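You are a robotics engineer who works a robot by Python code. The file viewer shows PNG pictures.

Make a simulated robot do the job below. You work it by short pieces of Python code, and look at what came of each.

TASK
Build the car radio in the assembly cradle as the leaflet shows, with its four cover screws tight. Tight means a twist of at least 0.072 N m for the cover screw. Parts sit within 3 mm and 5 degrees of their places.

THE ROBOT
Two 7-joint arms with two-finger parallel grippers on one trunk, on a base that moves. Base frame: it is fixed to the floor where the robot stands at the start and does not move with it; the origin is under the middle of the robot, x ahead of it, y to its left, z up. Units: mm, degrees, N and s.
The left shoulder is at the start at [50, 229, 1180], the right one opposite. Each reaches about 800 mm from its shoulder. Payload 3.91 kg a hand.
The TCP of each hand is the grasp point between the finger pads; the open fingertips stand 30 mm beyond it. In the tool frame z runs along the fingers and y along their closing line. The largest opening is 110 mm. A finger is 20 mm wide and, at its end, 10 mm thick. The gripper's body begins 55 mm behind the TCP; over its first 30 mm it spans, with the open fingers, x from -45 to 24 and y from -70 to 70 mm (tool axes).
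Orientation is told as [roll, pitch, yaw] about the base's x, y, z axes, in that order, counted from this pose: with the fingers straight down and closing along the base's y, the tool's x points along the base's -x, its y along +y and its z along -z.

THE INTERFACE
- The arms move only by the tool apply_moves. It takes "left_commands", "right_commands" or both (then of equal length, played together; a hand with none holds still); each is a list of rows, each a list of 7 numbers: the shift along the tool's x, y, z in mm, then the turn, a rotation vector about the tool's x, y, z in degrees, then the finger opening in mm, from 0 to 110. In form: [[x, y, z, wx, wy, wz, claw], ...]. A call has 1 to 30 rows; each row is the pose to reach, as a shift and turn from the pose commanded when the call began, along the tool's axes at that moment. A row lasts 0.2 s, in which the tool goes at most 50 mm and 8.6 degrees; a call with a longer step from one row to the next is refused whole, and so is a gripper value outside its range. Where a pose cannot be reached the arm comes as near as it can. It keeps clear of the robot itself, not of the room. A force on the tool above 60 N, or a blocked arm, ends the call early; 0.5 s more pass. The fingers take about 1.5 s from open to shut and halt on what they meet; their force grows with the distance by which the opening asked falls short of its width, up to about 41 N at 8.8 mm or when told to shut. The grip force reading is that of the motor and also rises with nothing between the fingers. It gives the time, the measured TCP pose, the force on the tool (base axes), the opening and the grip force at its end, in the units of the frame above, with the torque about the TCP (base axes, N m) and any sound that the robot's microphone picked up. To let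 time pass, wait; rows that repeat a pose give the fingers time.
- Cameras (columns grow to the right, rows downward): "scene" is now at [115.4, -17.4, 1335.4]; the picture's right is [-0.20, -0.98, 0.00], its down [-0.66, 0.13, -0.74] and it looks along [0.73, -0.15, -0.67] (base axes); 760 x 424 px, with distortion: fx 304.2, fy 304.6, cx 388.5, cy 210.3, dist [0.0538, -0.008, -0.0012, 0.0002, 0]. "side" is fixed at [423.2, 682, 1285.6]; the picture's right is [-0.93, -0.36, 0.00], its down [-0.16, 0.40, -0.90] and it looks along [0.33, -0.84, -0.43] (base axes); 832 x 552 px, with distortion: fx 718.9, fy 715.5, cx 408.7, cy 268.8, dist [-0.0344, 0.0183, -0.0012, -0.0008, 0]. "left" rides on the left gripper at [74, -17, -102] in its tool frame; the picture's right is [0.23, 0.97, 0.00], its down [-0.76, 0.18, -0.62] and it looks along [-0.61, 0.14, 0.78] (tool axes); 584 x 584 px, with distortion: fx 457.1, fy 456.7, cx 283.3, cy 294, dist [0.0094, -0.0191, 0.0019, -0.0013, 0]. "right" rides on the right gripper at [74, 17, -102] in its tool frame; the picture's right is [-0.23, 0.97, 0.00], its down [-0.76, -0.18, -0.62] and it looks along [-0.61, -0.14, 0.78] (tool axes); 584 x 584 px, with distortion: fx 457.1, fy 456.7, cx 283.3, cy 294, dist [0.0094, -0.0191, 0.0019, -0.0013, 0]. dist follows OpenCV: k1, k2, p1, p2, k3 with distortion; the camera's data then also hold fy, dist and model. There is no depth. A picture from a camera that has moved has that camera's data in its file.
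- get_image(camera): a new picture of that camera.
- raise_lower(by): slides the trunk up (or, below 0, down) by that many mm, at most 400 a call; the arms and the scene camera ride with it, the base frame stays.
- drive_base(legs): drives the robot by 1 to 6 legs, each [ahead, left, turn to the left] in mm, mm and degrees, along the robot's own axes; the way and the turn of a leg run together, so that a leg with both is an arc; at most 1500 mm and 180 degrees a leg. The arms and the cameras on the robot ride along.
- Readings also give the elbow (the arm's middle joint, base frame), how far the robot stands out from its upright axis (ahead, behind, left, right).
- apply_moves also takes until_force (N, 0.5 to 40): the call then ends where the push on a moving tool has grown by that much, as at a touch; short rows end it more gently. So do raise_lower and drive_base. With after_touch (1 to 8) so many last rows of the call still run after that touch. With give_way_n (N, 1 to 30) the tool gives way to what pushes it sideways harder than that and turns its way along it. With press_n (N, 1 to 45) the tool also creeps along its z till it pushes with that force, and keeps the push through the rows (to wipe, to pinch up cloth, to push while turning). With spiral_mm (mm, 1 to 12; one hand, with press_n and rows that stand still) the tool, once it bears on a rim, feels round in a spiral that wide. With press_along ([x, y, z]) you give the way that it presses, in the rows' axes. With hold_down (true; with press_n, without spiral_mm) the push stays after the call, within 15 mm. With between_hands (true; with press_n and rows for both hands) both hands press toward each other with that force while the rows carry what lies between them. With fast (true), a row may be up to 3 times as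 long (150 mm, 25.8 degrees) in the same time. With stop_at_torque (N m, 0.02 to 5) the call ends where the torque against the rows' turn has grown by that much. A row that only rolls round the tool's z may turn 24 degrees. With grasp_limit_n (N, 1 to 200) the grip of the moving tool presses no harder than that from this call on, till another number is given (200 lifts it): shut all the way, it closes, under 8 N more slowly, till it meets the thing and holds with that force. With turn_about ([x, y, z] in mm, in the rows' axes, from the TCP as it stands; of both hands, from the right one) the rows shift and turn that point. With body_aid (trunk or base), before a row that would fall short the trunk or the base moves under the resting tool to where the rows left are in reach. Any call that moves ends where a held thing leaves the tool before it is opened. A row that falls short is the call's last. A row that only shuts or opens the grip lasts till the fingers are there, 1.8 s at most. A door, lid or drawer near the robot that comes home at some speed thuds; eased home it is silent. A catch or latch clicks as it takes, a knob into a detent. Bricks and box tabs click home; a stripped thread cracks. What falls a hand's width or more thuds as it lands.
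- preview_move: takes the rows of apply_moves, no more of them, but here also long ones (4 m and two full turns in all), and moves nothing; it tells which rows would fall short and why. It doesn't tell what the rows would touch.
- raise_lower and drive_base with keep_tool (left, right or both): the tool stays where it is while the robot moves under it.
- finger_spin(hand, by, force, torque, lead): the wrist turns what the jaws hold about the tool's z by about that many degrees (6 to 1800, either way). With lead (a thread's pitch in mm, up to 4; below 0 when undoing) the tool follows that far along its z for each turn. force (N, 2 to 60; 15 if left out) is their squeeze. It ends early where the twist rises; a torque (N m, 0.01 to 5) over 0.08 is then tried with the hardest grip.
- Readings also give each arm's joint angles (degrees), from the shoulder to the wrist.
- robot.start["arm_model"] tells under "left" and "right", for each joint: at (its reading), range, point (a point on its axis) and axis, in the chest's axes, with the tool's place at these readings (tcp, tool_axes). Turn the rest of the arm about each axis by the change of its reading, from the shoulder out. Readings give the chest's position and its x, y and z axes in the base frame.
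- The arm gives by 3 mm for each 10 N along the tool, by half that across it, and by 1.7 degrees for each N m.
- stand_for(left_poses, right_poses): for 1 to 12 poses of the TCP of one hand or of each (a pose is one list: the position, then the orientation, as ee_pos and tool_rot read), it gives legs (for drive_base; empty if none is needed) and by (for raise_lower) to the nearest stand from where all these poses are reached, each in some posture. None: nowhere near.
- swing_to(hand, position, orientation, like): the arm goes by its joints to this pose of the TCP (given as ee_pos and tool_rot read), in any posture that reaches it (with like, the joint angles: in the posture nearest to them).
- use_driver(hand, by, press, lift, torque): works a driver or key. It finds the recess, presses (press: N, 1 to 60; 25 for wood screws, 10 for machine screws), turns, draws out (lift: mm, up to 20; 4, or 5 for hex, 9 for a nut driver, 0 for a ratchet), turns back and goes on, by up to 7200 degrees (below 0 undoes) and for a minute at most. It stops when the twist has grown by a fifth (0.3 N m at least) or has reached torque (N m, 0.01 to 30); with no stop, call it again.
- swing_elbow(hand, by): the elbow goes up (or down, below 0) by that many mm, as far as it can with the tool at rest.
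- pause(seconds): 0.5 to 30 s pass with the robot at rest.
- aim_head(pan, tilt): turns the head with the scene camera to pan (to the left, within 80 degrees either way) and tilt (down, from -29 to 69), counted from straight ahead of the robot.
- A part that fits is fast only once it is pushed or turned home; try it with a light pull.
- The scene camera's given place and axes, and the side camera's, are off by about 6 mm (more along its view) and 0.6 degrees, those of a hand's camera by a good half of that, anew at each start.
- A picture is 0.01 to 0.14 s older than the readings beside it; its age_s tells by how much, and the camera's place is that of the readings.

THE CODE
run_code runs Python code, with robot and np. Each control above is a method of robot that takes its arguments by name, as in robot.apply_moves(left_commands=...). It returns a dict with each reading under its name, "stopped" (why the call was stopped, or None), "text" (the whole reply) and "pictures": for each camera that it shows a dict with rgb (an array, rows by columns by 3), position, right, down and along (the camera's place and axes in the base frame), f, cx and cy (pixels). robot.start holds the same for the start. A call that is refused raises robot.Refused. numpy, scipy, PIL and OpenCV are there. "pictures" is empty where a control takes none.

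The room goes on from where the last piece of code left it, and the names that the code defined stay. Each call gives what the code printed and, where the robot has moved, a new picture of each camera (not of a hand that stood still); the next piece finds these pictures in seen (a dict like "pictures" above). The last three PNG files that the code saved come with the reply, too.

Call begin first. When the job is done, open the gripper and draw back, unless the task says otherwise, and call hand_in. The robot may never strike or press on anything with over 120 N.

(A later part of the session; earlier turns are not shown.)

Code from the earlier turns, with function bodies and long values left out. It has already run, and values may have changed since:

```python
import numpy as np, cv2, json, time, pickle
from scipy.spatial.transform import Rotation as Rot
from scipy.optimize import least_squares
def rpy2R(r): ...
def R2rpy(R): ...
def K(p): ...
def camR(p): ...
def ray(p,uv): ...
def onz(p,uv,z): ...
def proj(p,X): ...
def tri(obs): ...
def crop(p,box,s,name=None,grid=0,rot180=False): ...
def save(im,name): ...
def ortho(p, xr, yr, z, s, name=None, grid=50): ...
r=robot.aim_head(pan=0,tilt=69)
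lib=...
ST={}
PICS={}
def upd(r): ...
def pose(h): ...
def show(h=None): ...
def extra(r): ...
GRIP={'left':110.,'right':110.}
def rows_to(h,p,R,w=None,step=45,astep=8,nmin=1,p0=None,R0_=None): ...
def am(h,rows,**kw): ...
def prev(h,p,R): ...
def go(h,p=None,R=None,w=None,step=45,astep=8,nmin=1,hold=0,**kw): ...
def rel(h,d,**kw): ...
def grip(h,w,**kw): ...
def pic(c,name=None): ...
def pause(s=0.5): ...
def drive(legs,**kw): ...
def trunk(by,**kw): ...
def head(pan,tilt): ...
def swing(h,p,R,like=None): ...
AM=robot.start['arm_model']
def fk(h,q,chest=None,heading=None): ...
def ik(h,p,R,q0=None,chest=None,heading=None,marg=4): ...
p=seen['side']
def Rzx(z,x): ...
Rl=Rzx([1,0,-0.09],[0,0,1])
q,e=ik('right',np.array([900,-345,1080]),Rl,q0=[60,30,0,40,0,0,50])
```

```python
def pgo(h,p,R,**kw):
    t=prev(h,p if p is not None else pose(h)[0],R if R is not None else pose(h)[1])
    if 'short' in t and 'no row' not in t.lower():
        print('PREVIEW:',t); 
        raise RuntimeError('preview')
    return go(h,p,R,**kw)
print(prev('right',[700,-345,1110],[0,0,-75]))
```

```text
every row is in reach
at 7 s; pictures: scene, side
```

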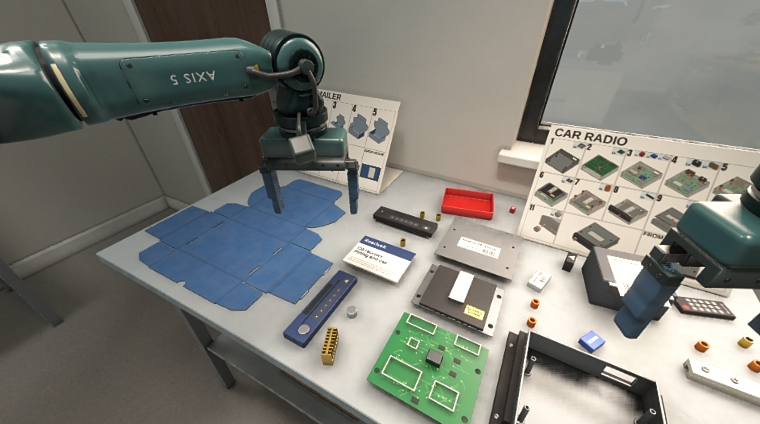

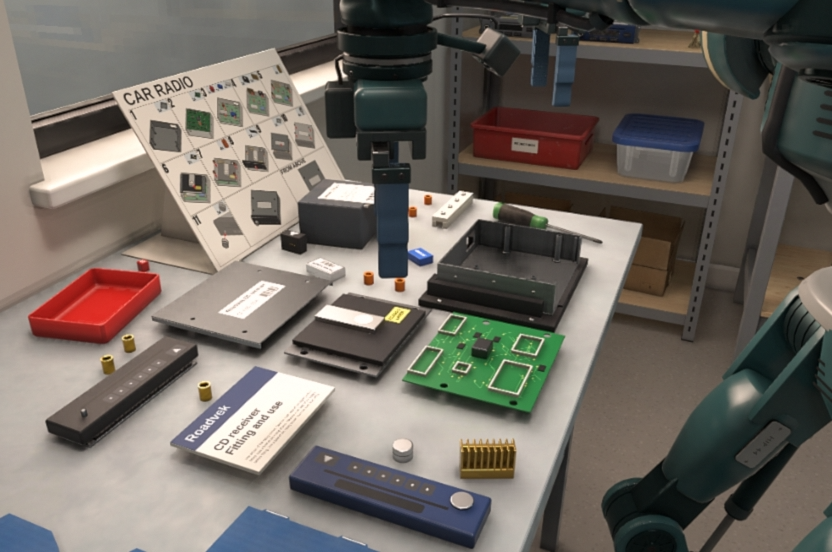

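```python
def pgo(h,p,R,**kw):
    t=prev(h,p if p is not None else pose(h)[0],R if R is not None else pose(h)[1])
    if not t.startswith('every row is in reach'):
        print('PREVIEW:',t); 
        raise RuntimeError('preview')
    return go(h,p,R,**kw)
pgo('right',[700,-345,1110],[0,0,-75]);show('right')
pgo('right',[740,-345,1100],[0,0,-178]);show('right')
pgo('right',[960,-345,1030],Rl);show('right')
head(-25,35)
p=pic('right','leaf0')
```

```text
>> right joints allow a turn about the tool's z of: [250.0, -120.0]
right pos [701.4, -344.2, 1111.1] rot [0.0, 0.2, -75.0] F [0.0, -0.2, 0.5] T [0.0, -0.03, 0.04] w 110.0 gf 0.1 q [-5.7, 116.5, 10.3, 109.4, -63.6, 84.8, -57.9]
  >> right joints allow a turn about the tool's z of: [150.0, -210.0]
right pos [740.1, -345.5, 1100.9] rot [0.1, 0.1, -178.0] F [-0.6, 0.0, 0.5] T [-0.02, 0.01, 0.0] w 110.0 gf 0.1 q [-13.2, 133.0, 0.5, 101.2, -49.7, 69.7, 32.2]
PREVIEW: right hand would fall short: row 9, 10, 11 (row 9: joint 5 at its end (1 is at the shoulder); short by 7.0 mm and 2.0 degrees; another posture of the arm reaches the last pose; with body_aid the robot looks for a place from which the rows are in reach)
Traceback (most recent call last):
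  File "code9", line 10, in <module>
    pgo('right',[960,-345,1030],Rl);show('right')
    ~~~^^^^^^^^^^^^^^^^^^^^^^^^^^^^
  File "code9", line 6, in pgo
    raise RuntimeError('preview')
RuntimeError: preview
at 13 s; pictures: scene, right, side
```

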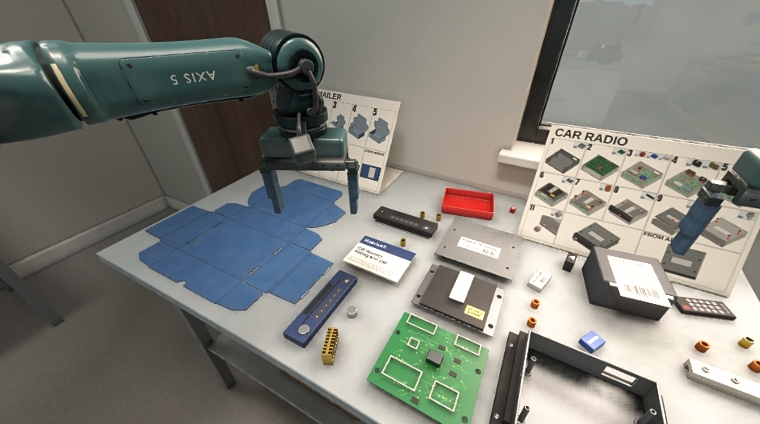

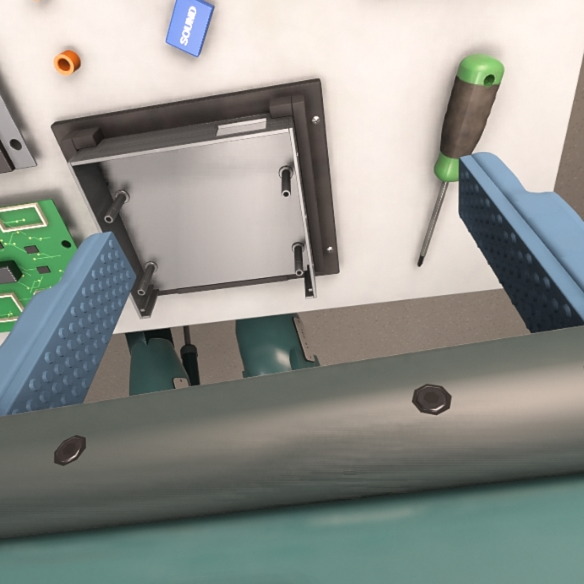

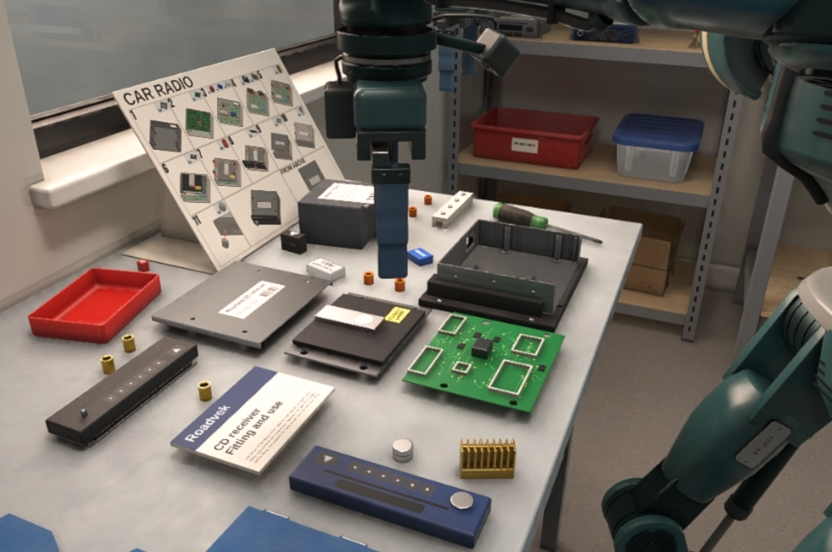

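```python
try:
    q,e=ik('right',np.array([960,-345,1040]),Rl,q0=[30,30,30,70,0,-30,80]);print(q,e)
    swing('right',[960,-345,1040],Rl,like=q)
except robot.Refused as e:
    print(e)
    pgo('right',[940,-345,1020],[0,65,180])
show('right');print(ST['right_elbow'])
head(-25,35)
p=pic('right','leaf0')
```

```text
[ 44.14  -8.39  54.02  91.82  14.66 -42.05 128.28] 0.00754203816091264
right pos [958.8, -344.0, 1039.9] rot [2.0, 85.1, -178.1] F [-0.6, -0.1, 0.2] T [-0.01, -0.06, -0.02] w 110.0 gf 0.1 q [101.0, -8.0, 127.0, 91.9, 8.4, -56.1, 50.1]
[599.7, -162.3, 1228.7]
at 22 s; pictures: scene, right, side
```

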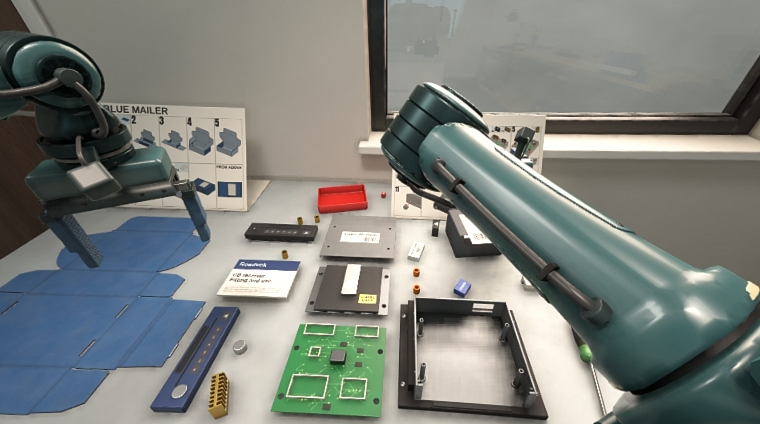

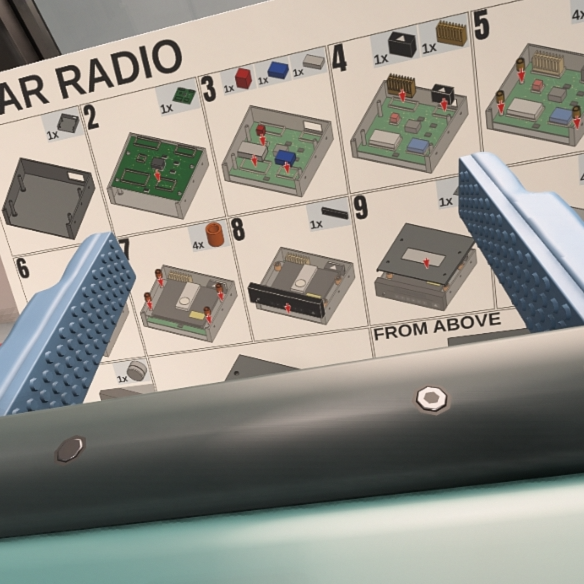

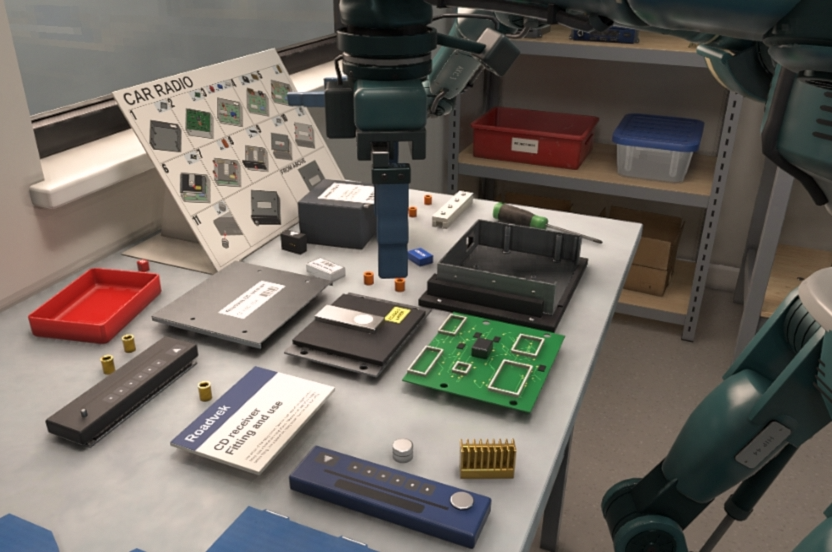

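```python
TL=np.array([1204.4,-137.2,1067.5]);TR=np.array([1188.4,-564.5,1067.3]);BL=np.array([1051.3,-128.1,804.2])
def rect(p,u0,u1,v0,v1,s):
    eu=(TR-TL)/np.linalg.norm(TR-TL); ev=BL-TL; ev-=eu*(ev@eu); ev/=np.linalg.norm(ev)
    U,V=np.meshgrid(np.arange(u0,u1,1/s),np.arange(v0,v1,1/s))
    uv=proj(p,TL+U[...,None]*eu+V[...,None]*ev).astype(np.float32)
    return cv2.remap(np.ascontiguousarray(p['rgb']),uv[...,0],uv[...,1],cv2.INTER_CUBIC)
pgo('right',[1040,-265,1045],Rl);show('right')
p1=pic('right','leaf1')
pgo('right',[1040,-345,1045],Rl);p2=pic('right','leaf2')
pgo('right',[1035,-445,1045],Rl);p3=pic('right','leaf3');show('right')
save(rect(p1,0,260,20,210,5),'a.png');save(rect(p2,90,350,20,210,5),'b.png');save(rect(p3,180,440,20,210,5),'c.png')
```

```text
>> right joints allow a turn about the tool's z of: [150.0, -360.0]
right pos [1039.6, -265.0, 1044.4] rot [-3.0, 84.6, 177.1] F [-0.4, -0.1, 0.3] T [0.02, -0.02, 0.02] w 110.0 gf 0.1 q [95.7, -7.4, 126.0, 66.7, 16.3, -34.9, 44.2]
  >> right joints allow a turn about the tool's z of: [140.0, -360.0]
  >> right joints allow a turn about the tool's z of: [140.0, -360.0]
right pos [1032.2, -446.9, 1046.1] rot [1.7, 85.1, -178.3] F [0.4, -0.8, 0.6] T [0.05, 0.0, 0.01] w 110.0 gf 0.1 q [93.9, 11.9, 120.6, 64.8, -0.7, -49.1, 59.0]
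at 26 s; pictures: scene, right, side, a.png, b.png, c.png
```

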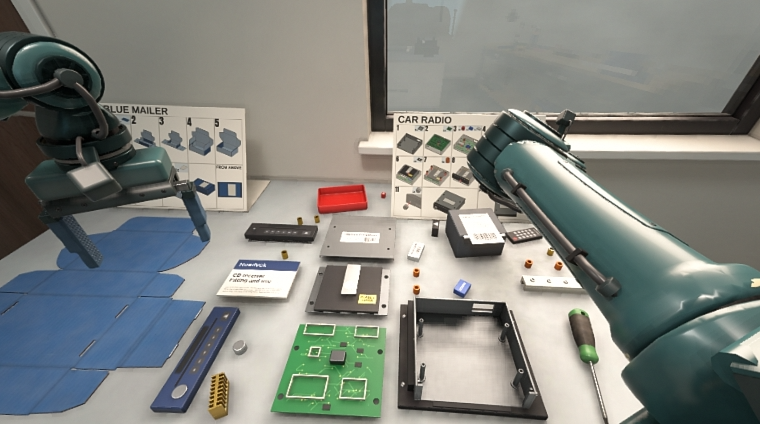

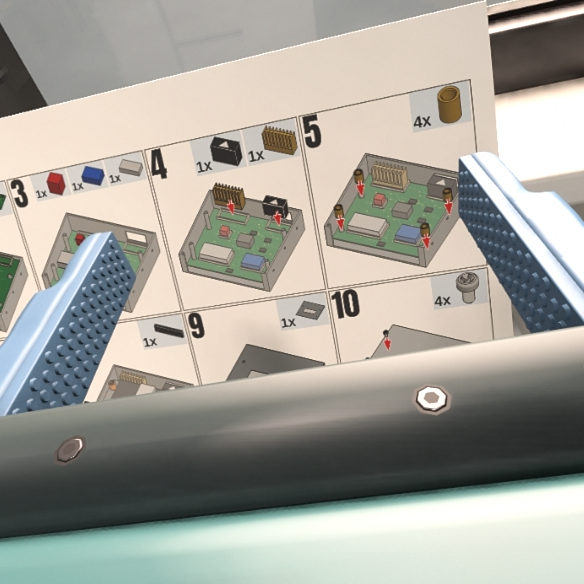

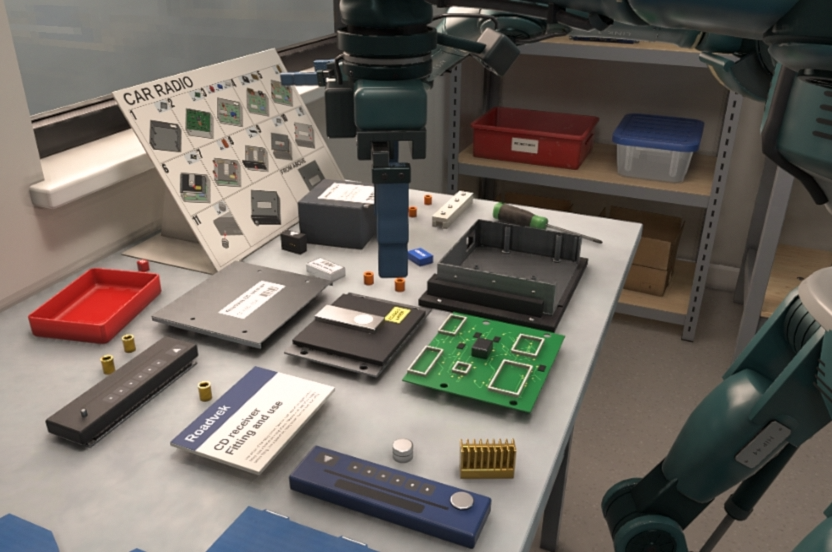

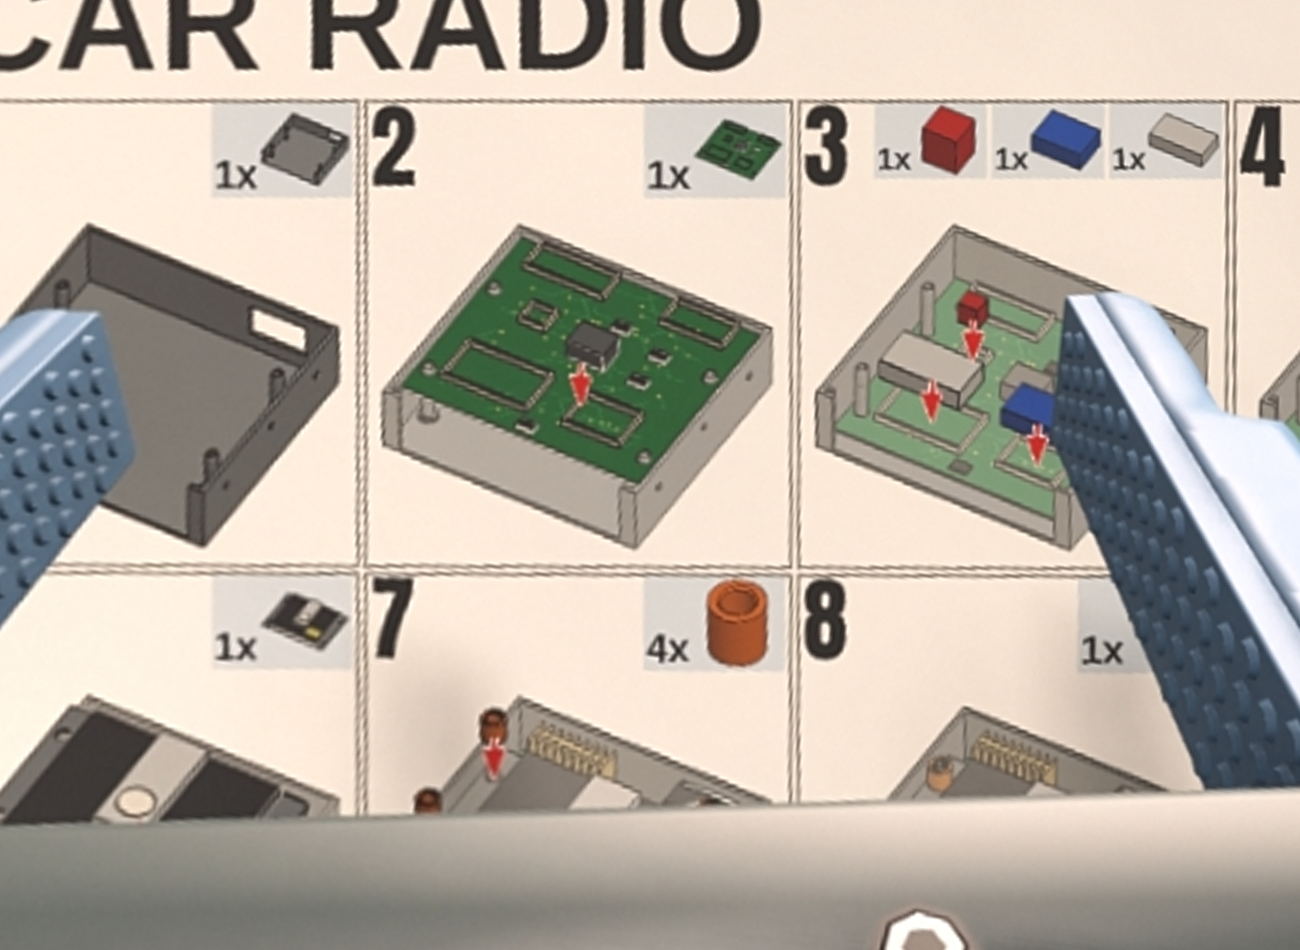

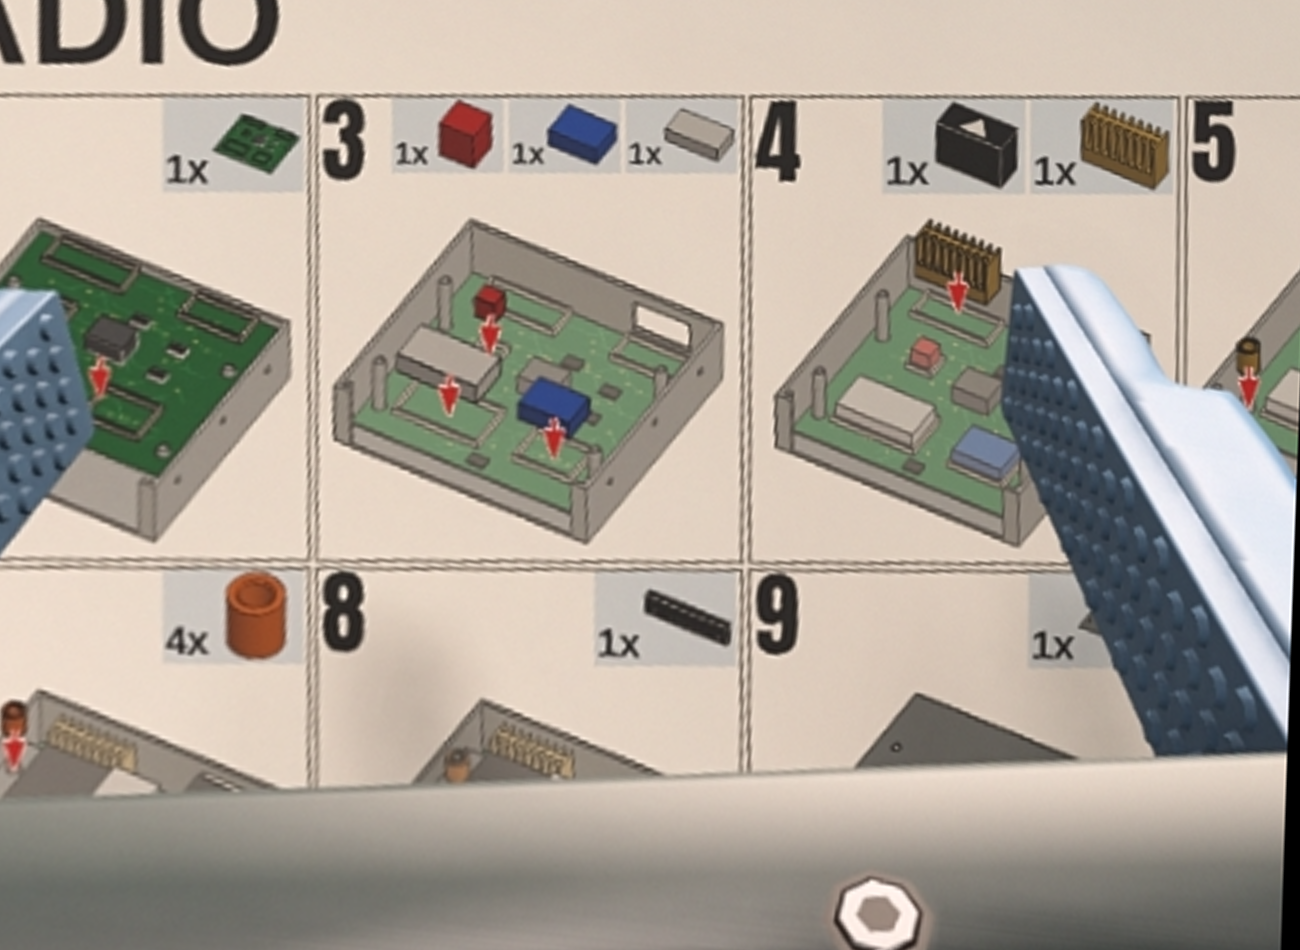

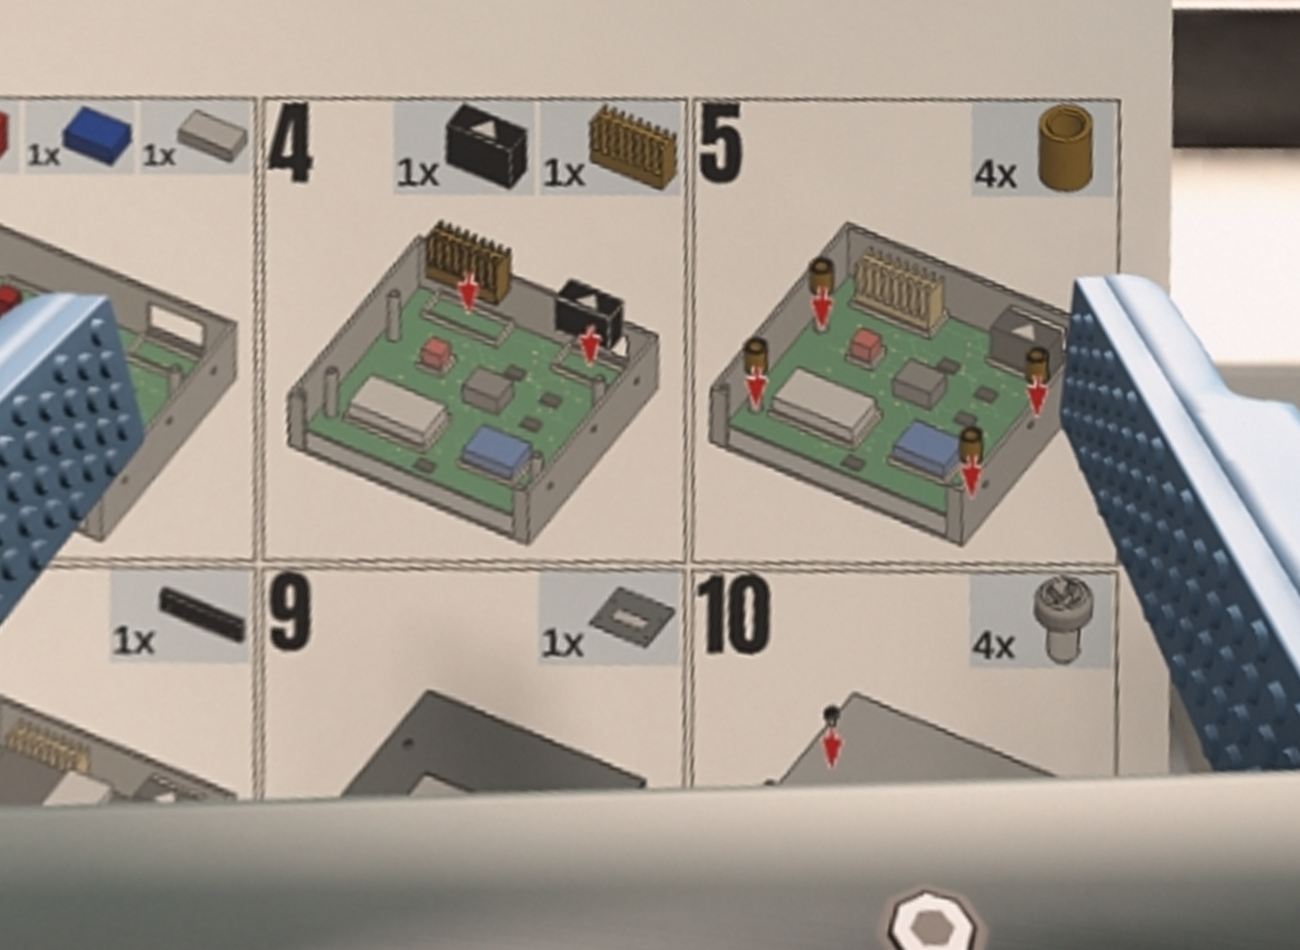

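```python
def extra(r):
    keys=('clock','left_','right_','trunk travel','robot x','stands out','chest ','head pan','right joints allow','left joints allow')
    L=[l for l in r['text'].split('\n') if not l.startswith(keys)]
    if L: print('  >>',' | '.join(L))
Rm=Rzx([1,0,-0.15],[0,0,1])
pgo('right',[1020,-455,975],Rm);p3=pic('right','leaf4');show('right')
pgo('right',[1020,-340,975],Rm);p2=pic('right','leaf5')
pgo('right',[1025,-230,975],Rm);p1=pic('right','leaf6');show('right')
save(rect(p1,0,200,110,260,6),'a.png');save(rect(p2,110,310,110,260,6),'b.png');save(rect(p3,230,430,110,260,6),'c.png')
```

```text
right pos [1020.3, -451.7, 973.1] rot [-2.2, 81.5, 177.6] F [0.7, 0.7, 0.7] T [0.01, -0.01, 0.01] w 110.0 gf 0.0 q [85.8, 14.0, 124.2, 61.0, 2.9, -49.3, 56.7]
right pos [1025.3, -227.4, 974.0] rot [1.0, 81.6, -179.2] F [0.0, -0.5, -0.1] T [0.01, 0.0, 0.0] w 110.0 gf 0.0 q [86.5, -12.6, 121.6, 63.6, 27.8, -30.9, 41.7]
at 30 s; pictures: scene, right, side, a.png, b.png, c.png
```

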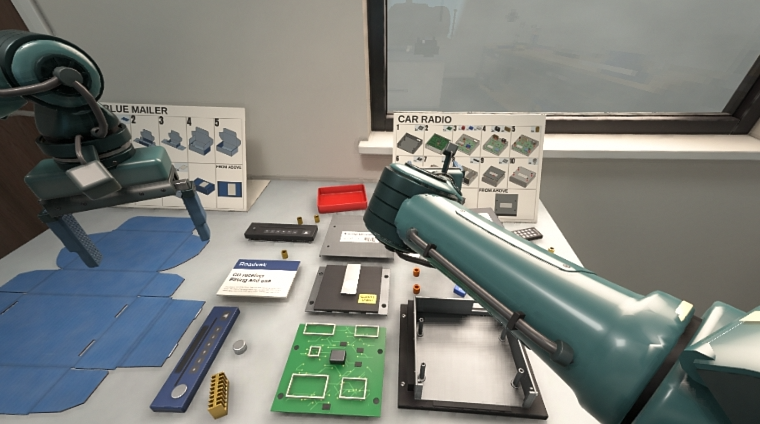

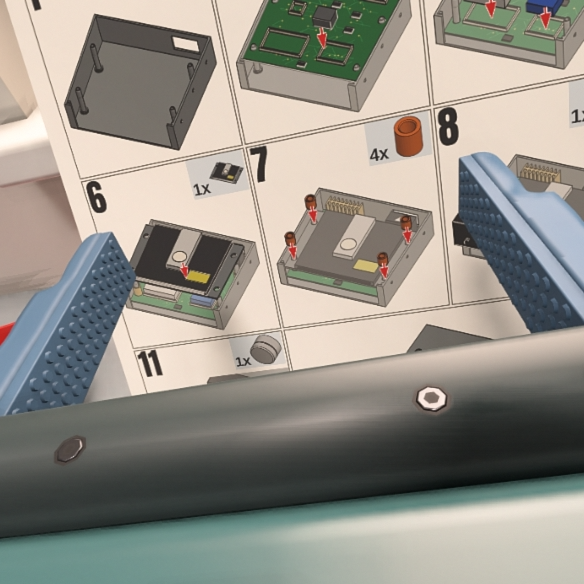

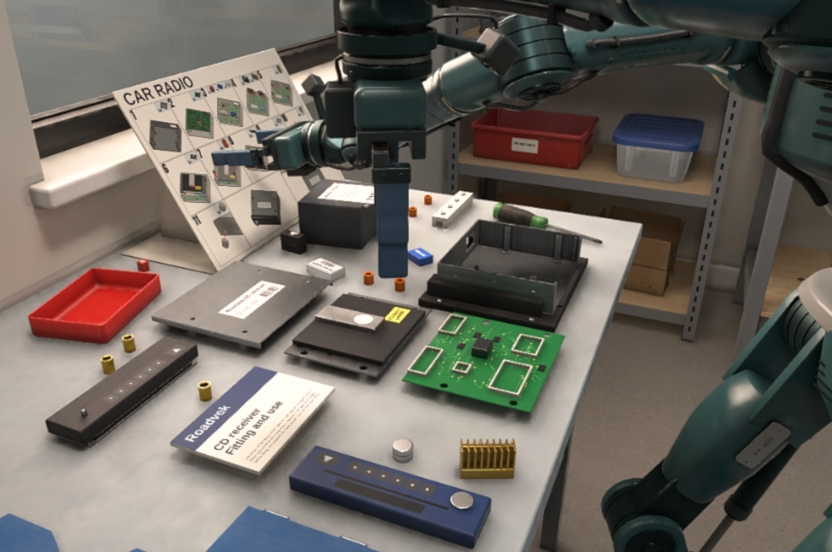

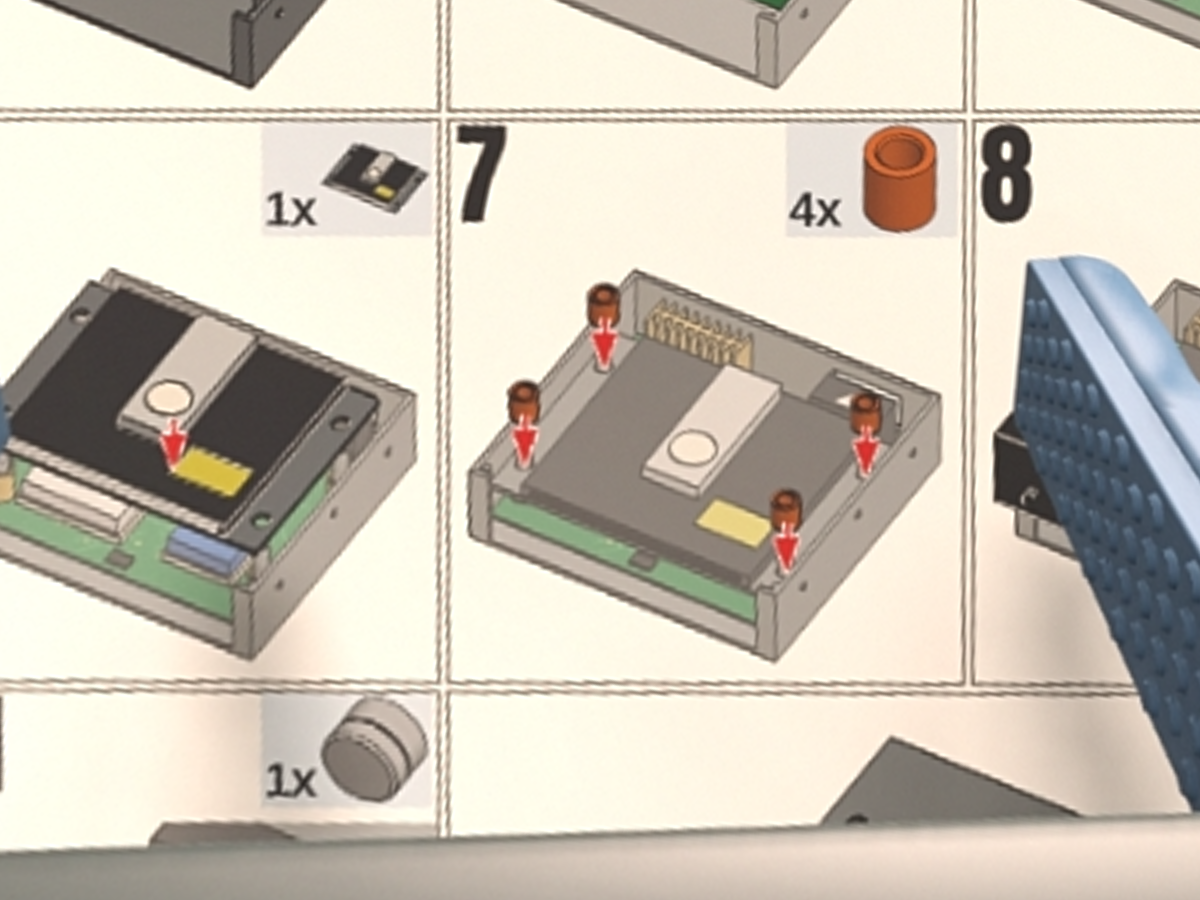

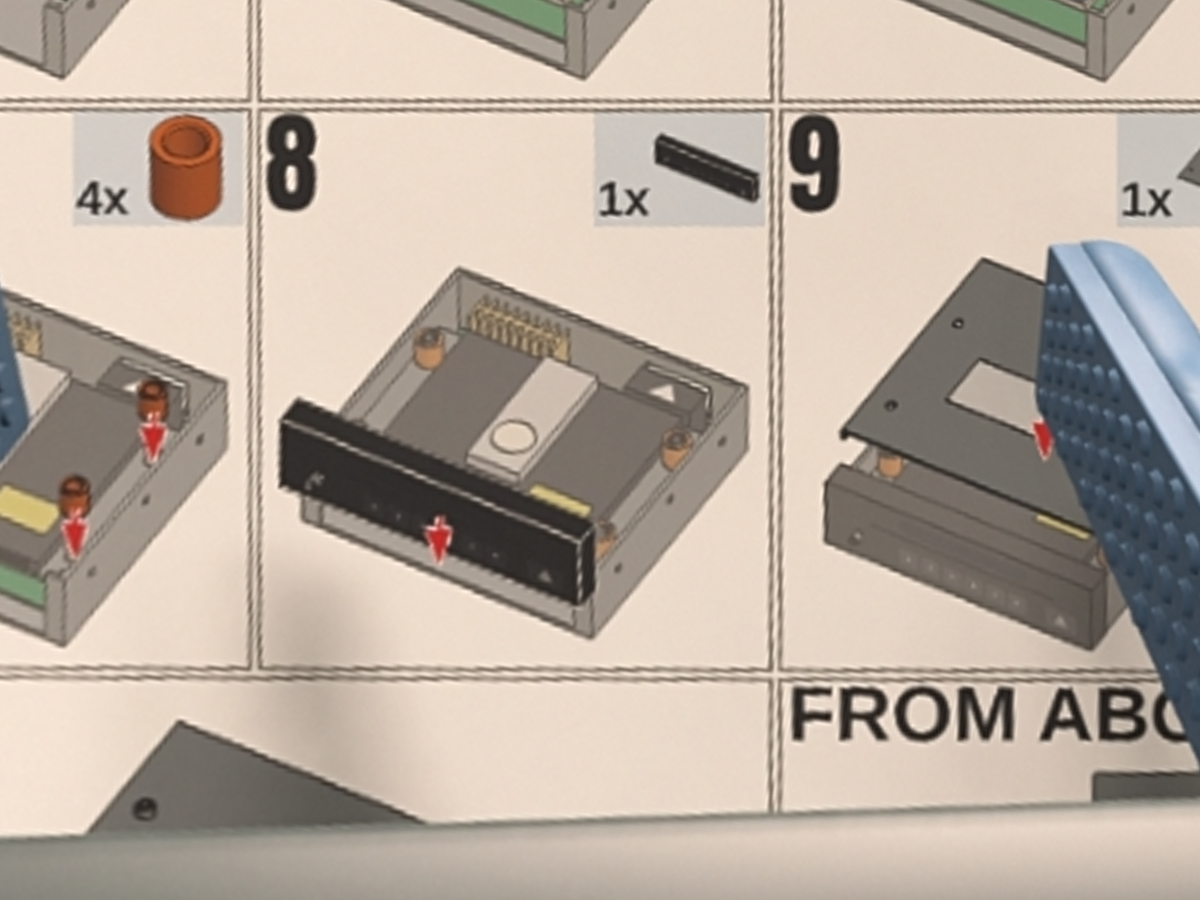

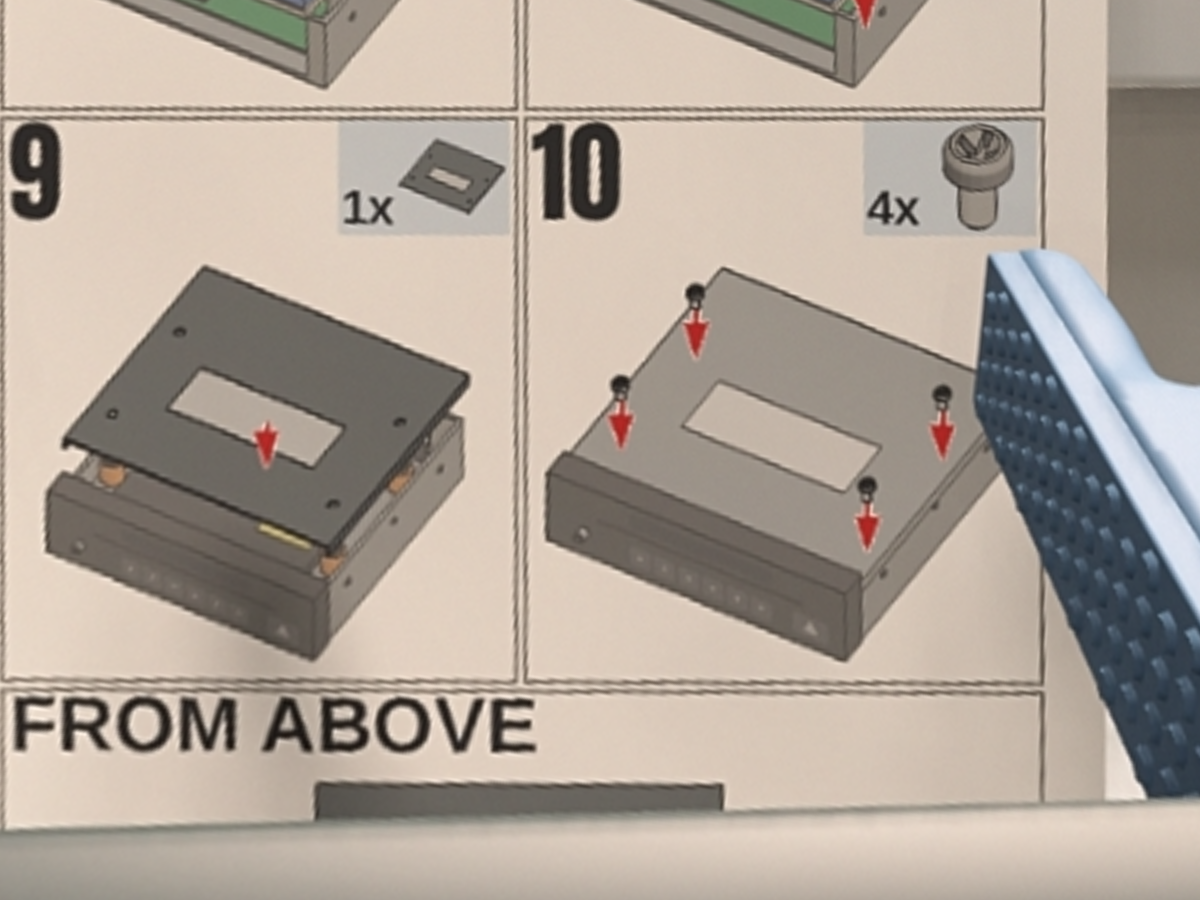

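```python
Rm=Rzx([1,0,-0.45],[0,0,1])
pgo('right',[990,-225,945],Rm);p1=pic('right','leaf7');show('right')
pgo('right',[990,-330,950],Rm);p2=pic('right','leaf8')
pgo('right',[990,-455,950],Rm);p3=pic('right','leaf9');show('right')
save(rect(p1,0,200,190,320,6),'a.png');save(rect(p2,70,270,190,320,6),'b.png');save(rect(p3,230,430,190,320,6),'c.png')
```

```text
right pos [991.0, -226.6, 945.6] rot [0.0, 65.5, -179.7] F [0.0, 0.2, 0.1] T [-0.01, 0.03, 0.03] w 110.0 gf 0.1 q [96.5, -12.5, 133.7, 73.0, 1.2, -25.3, 53.1]
right pos [988.0, -455.2, 950.2] rot [-0.1, 65.4, 179.9] F [0.1, 0.0, -0.7] T [0.0, -0.02, 0.01] w 110.0 gf 0.0 q [91.5, 11.8, 123.9, 70.0, -19.7, -46.2, 69.3]
at 33 s; pictures: scene, right, side, a.png, b.png, c.png
```

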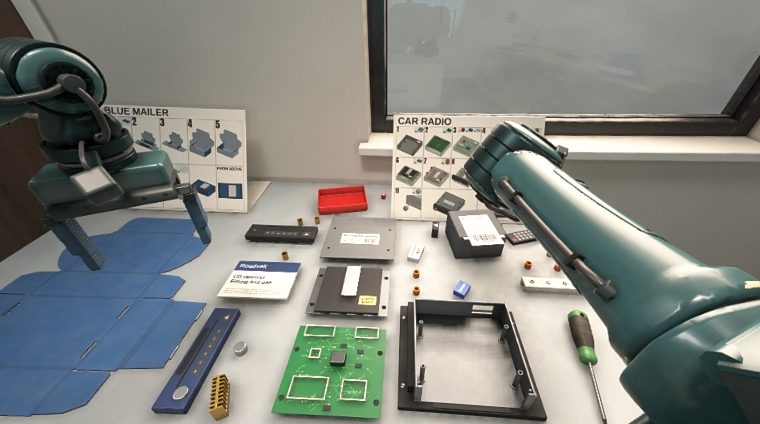

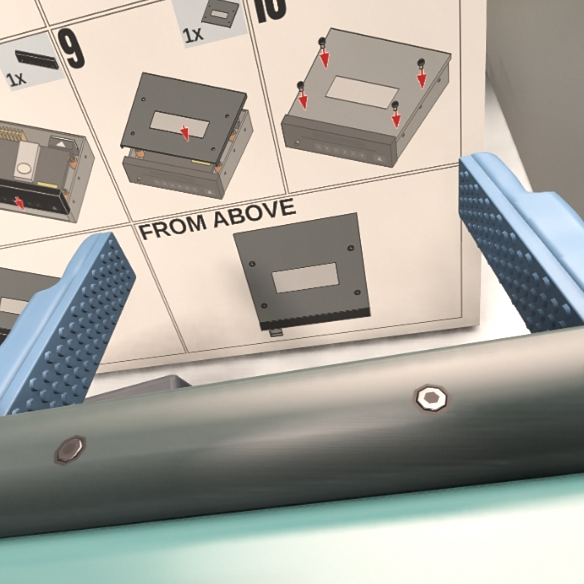

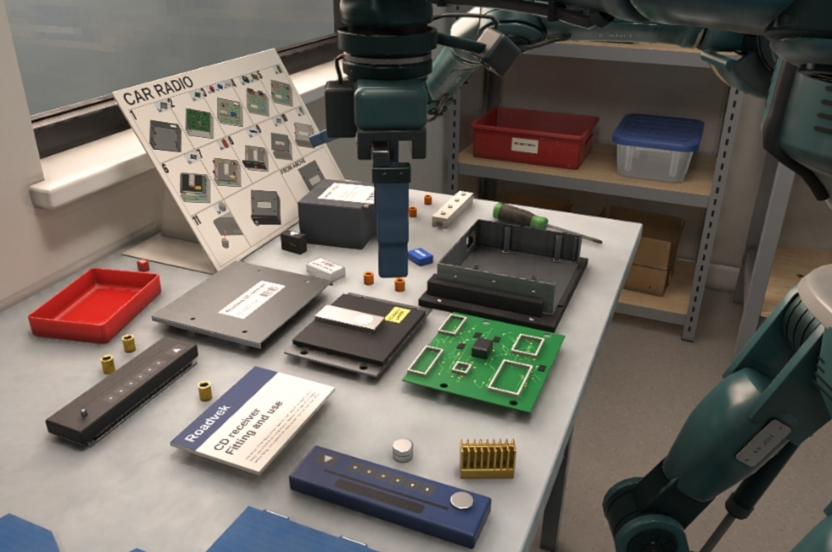

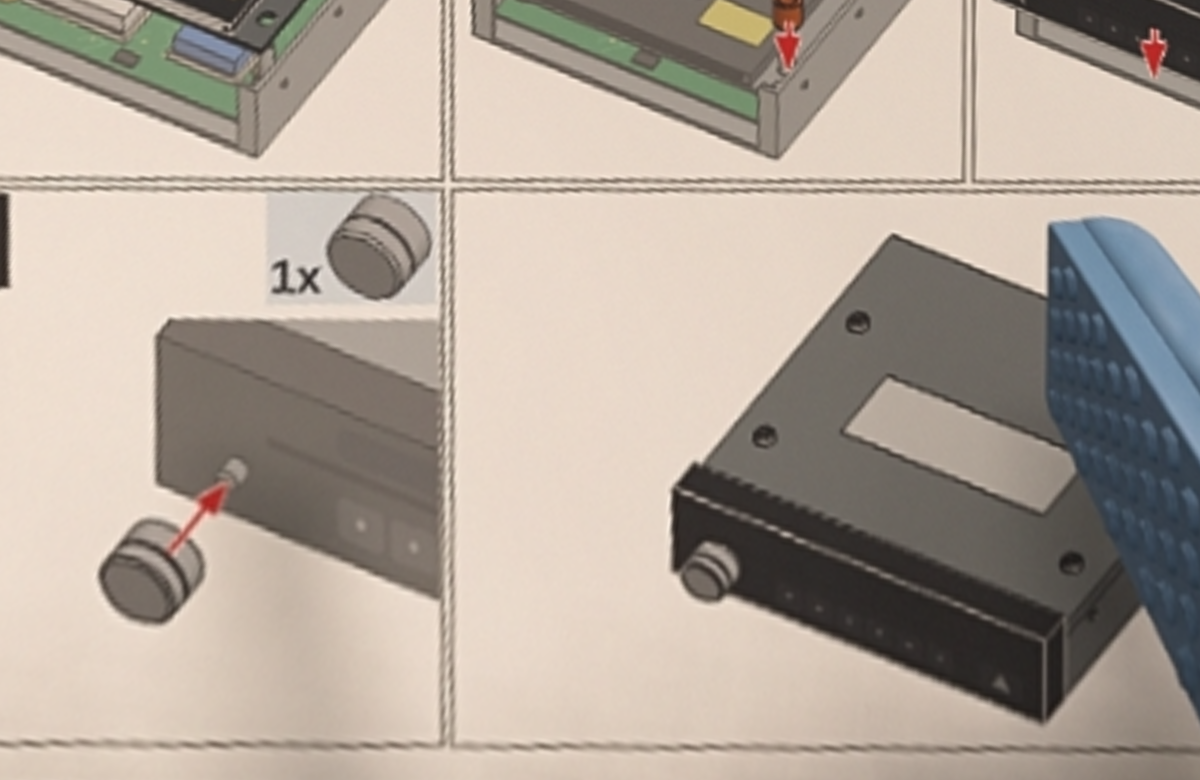

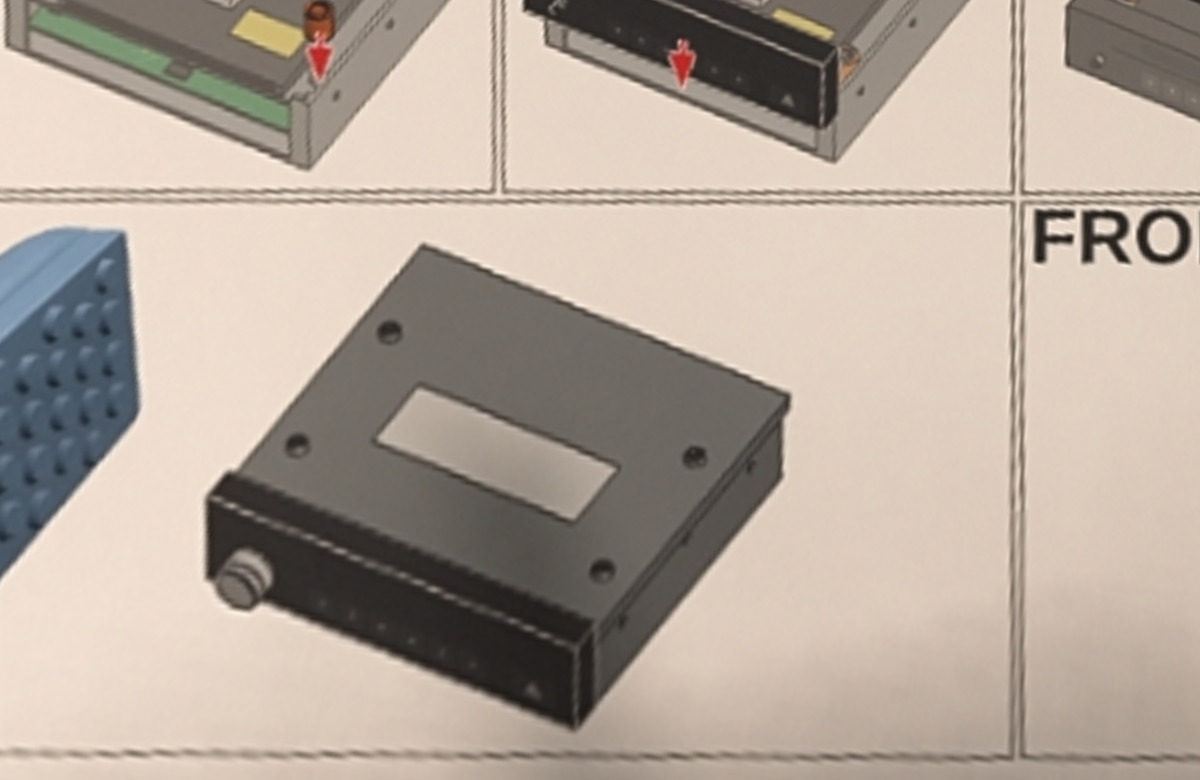

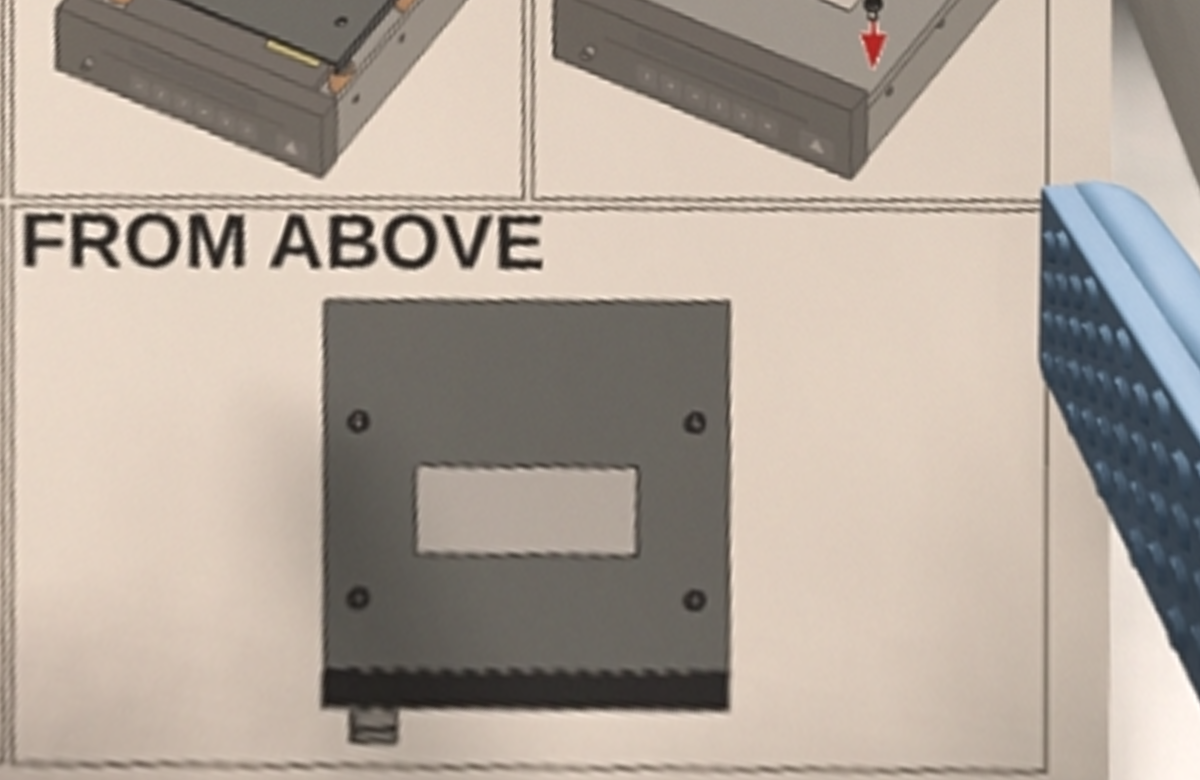

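```python
pgo('right',[900,-430,1000],[0,40,180]);pic('right','s1');show('right')
a=crop(PICS['s1'],(0,0,584,400),2,'a.png')
pgo('right',[900,-250,1000],[0,40,180]);pic('right','s2');show('right')
a=crop(PICS['s2'],(0,0,584,400),2,'b.png')
```

```text
right pos [900.1, -429.6, 1000.3] rot [-0.1, 40.6, 179.6] F [0.1, 0.6, -1.0] T [0.0, 0.0, 0.0] w 110.0 gf 0.0 q [111.4, 2.5, 120.7, 90.8, -66.1, -46.1, 94.3]
right pos [902.2, -250.4, 998.1] rot [-0.1, 40.0, 179.6] F [0.7, -0.3, -0.5] T [-0.01, 0.02, -0.01] w 110.0 gf 0.0 q [113.1, -19.8, 129.1, 92.7, -71.7, -32.6, 116.0]
at 35 s; pictures: scene, right, side, a.png, b.png
```

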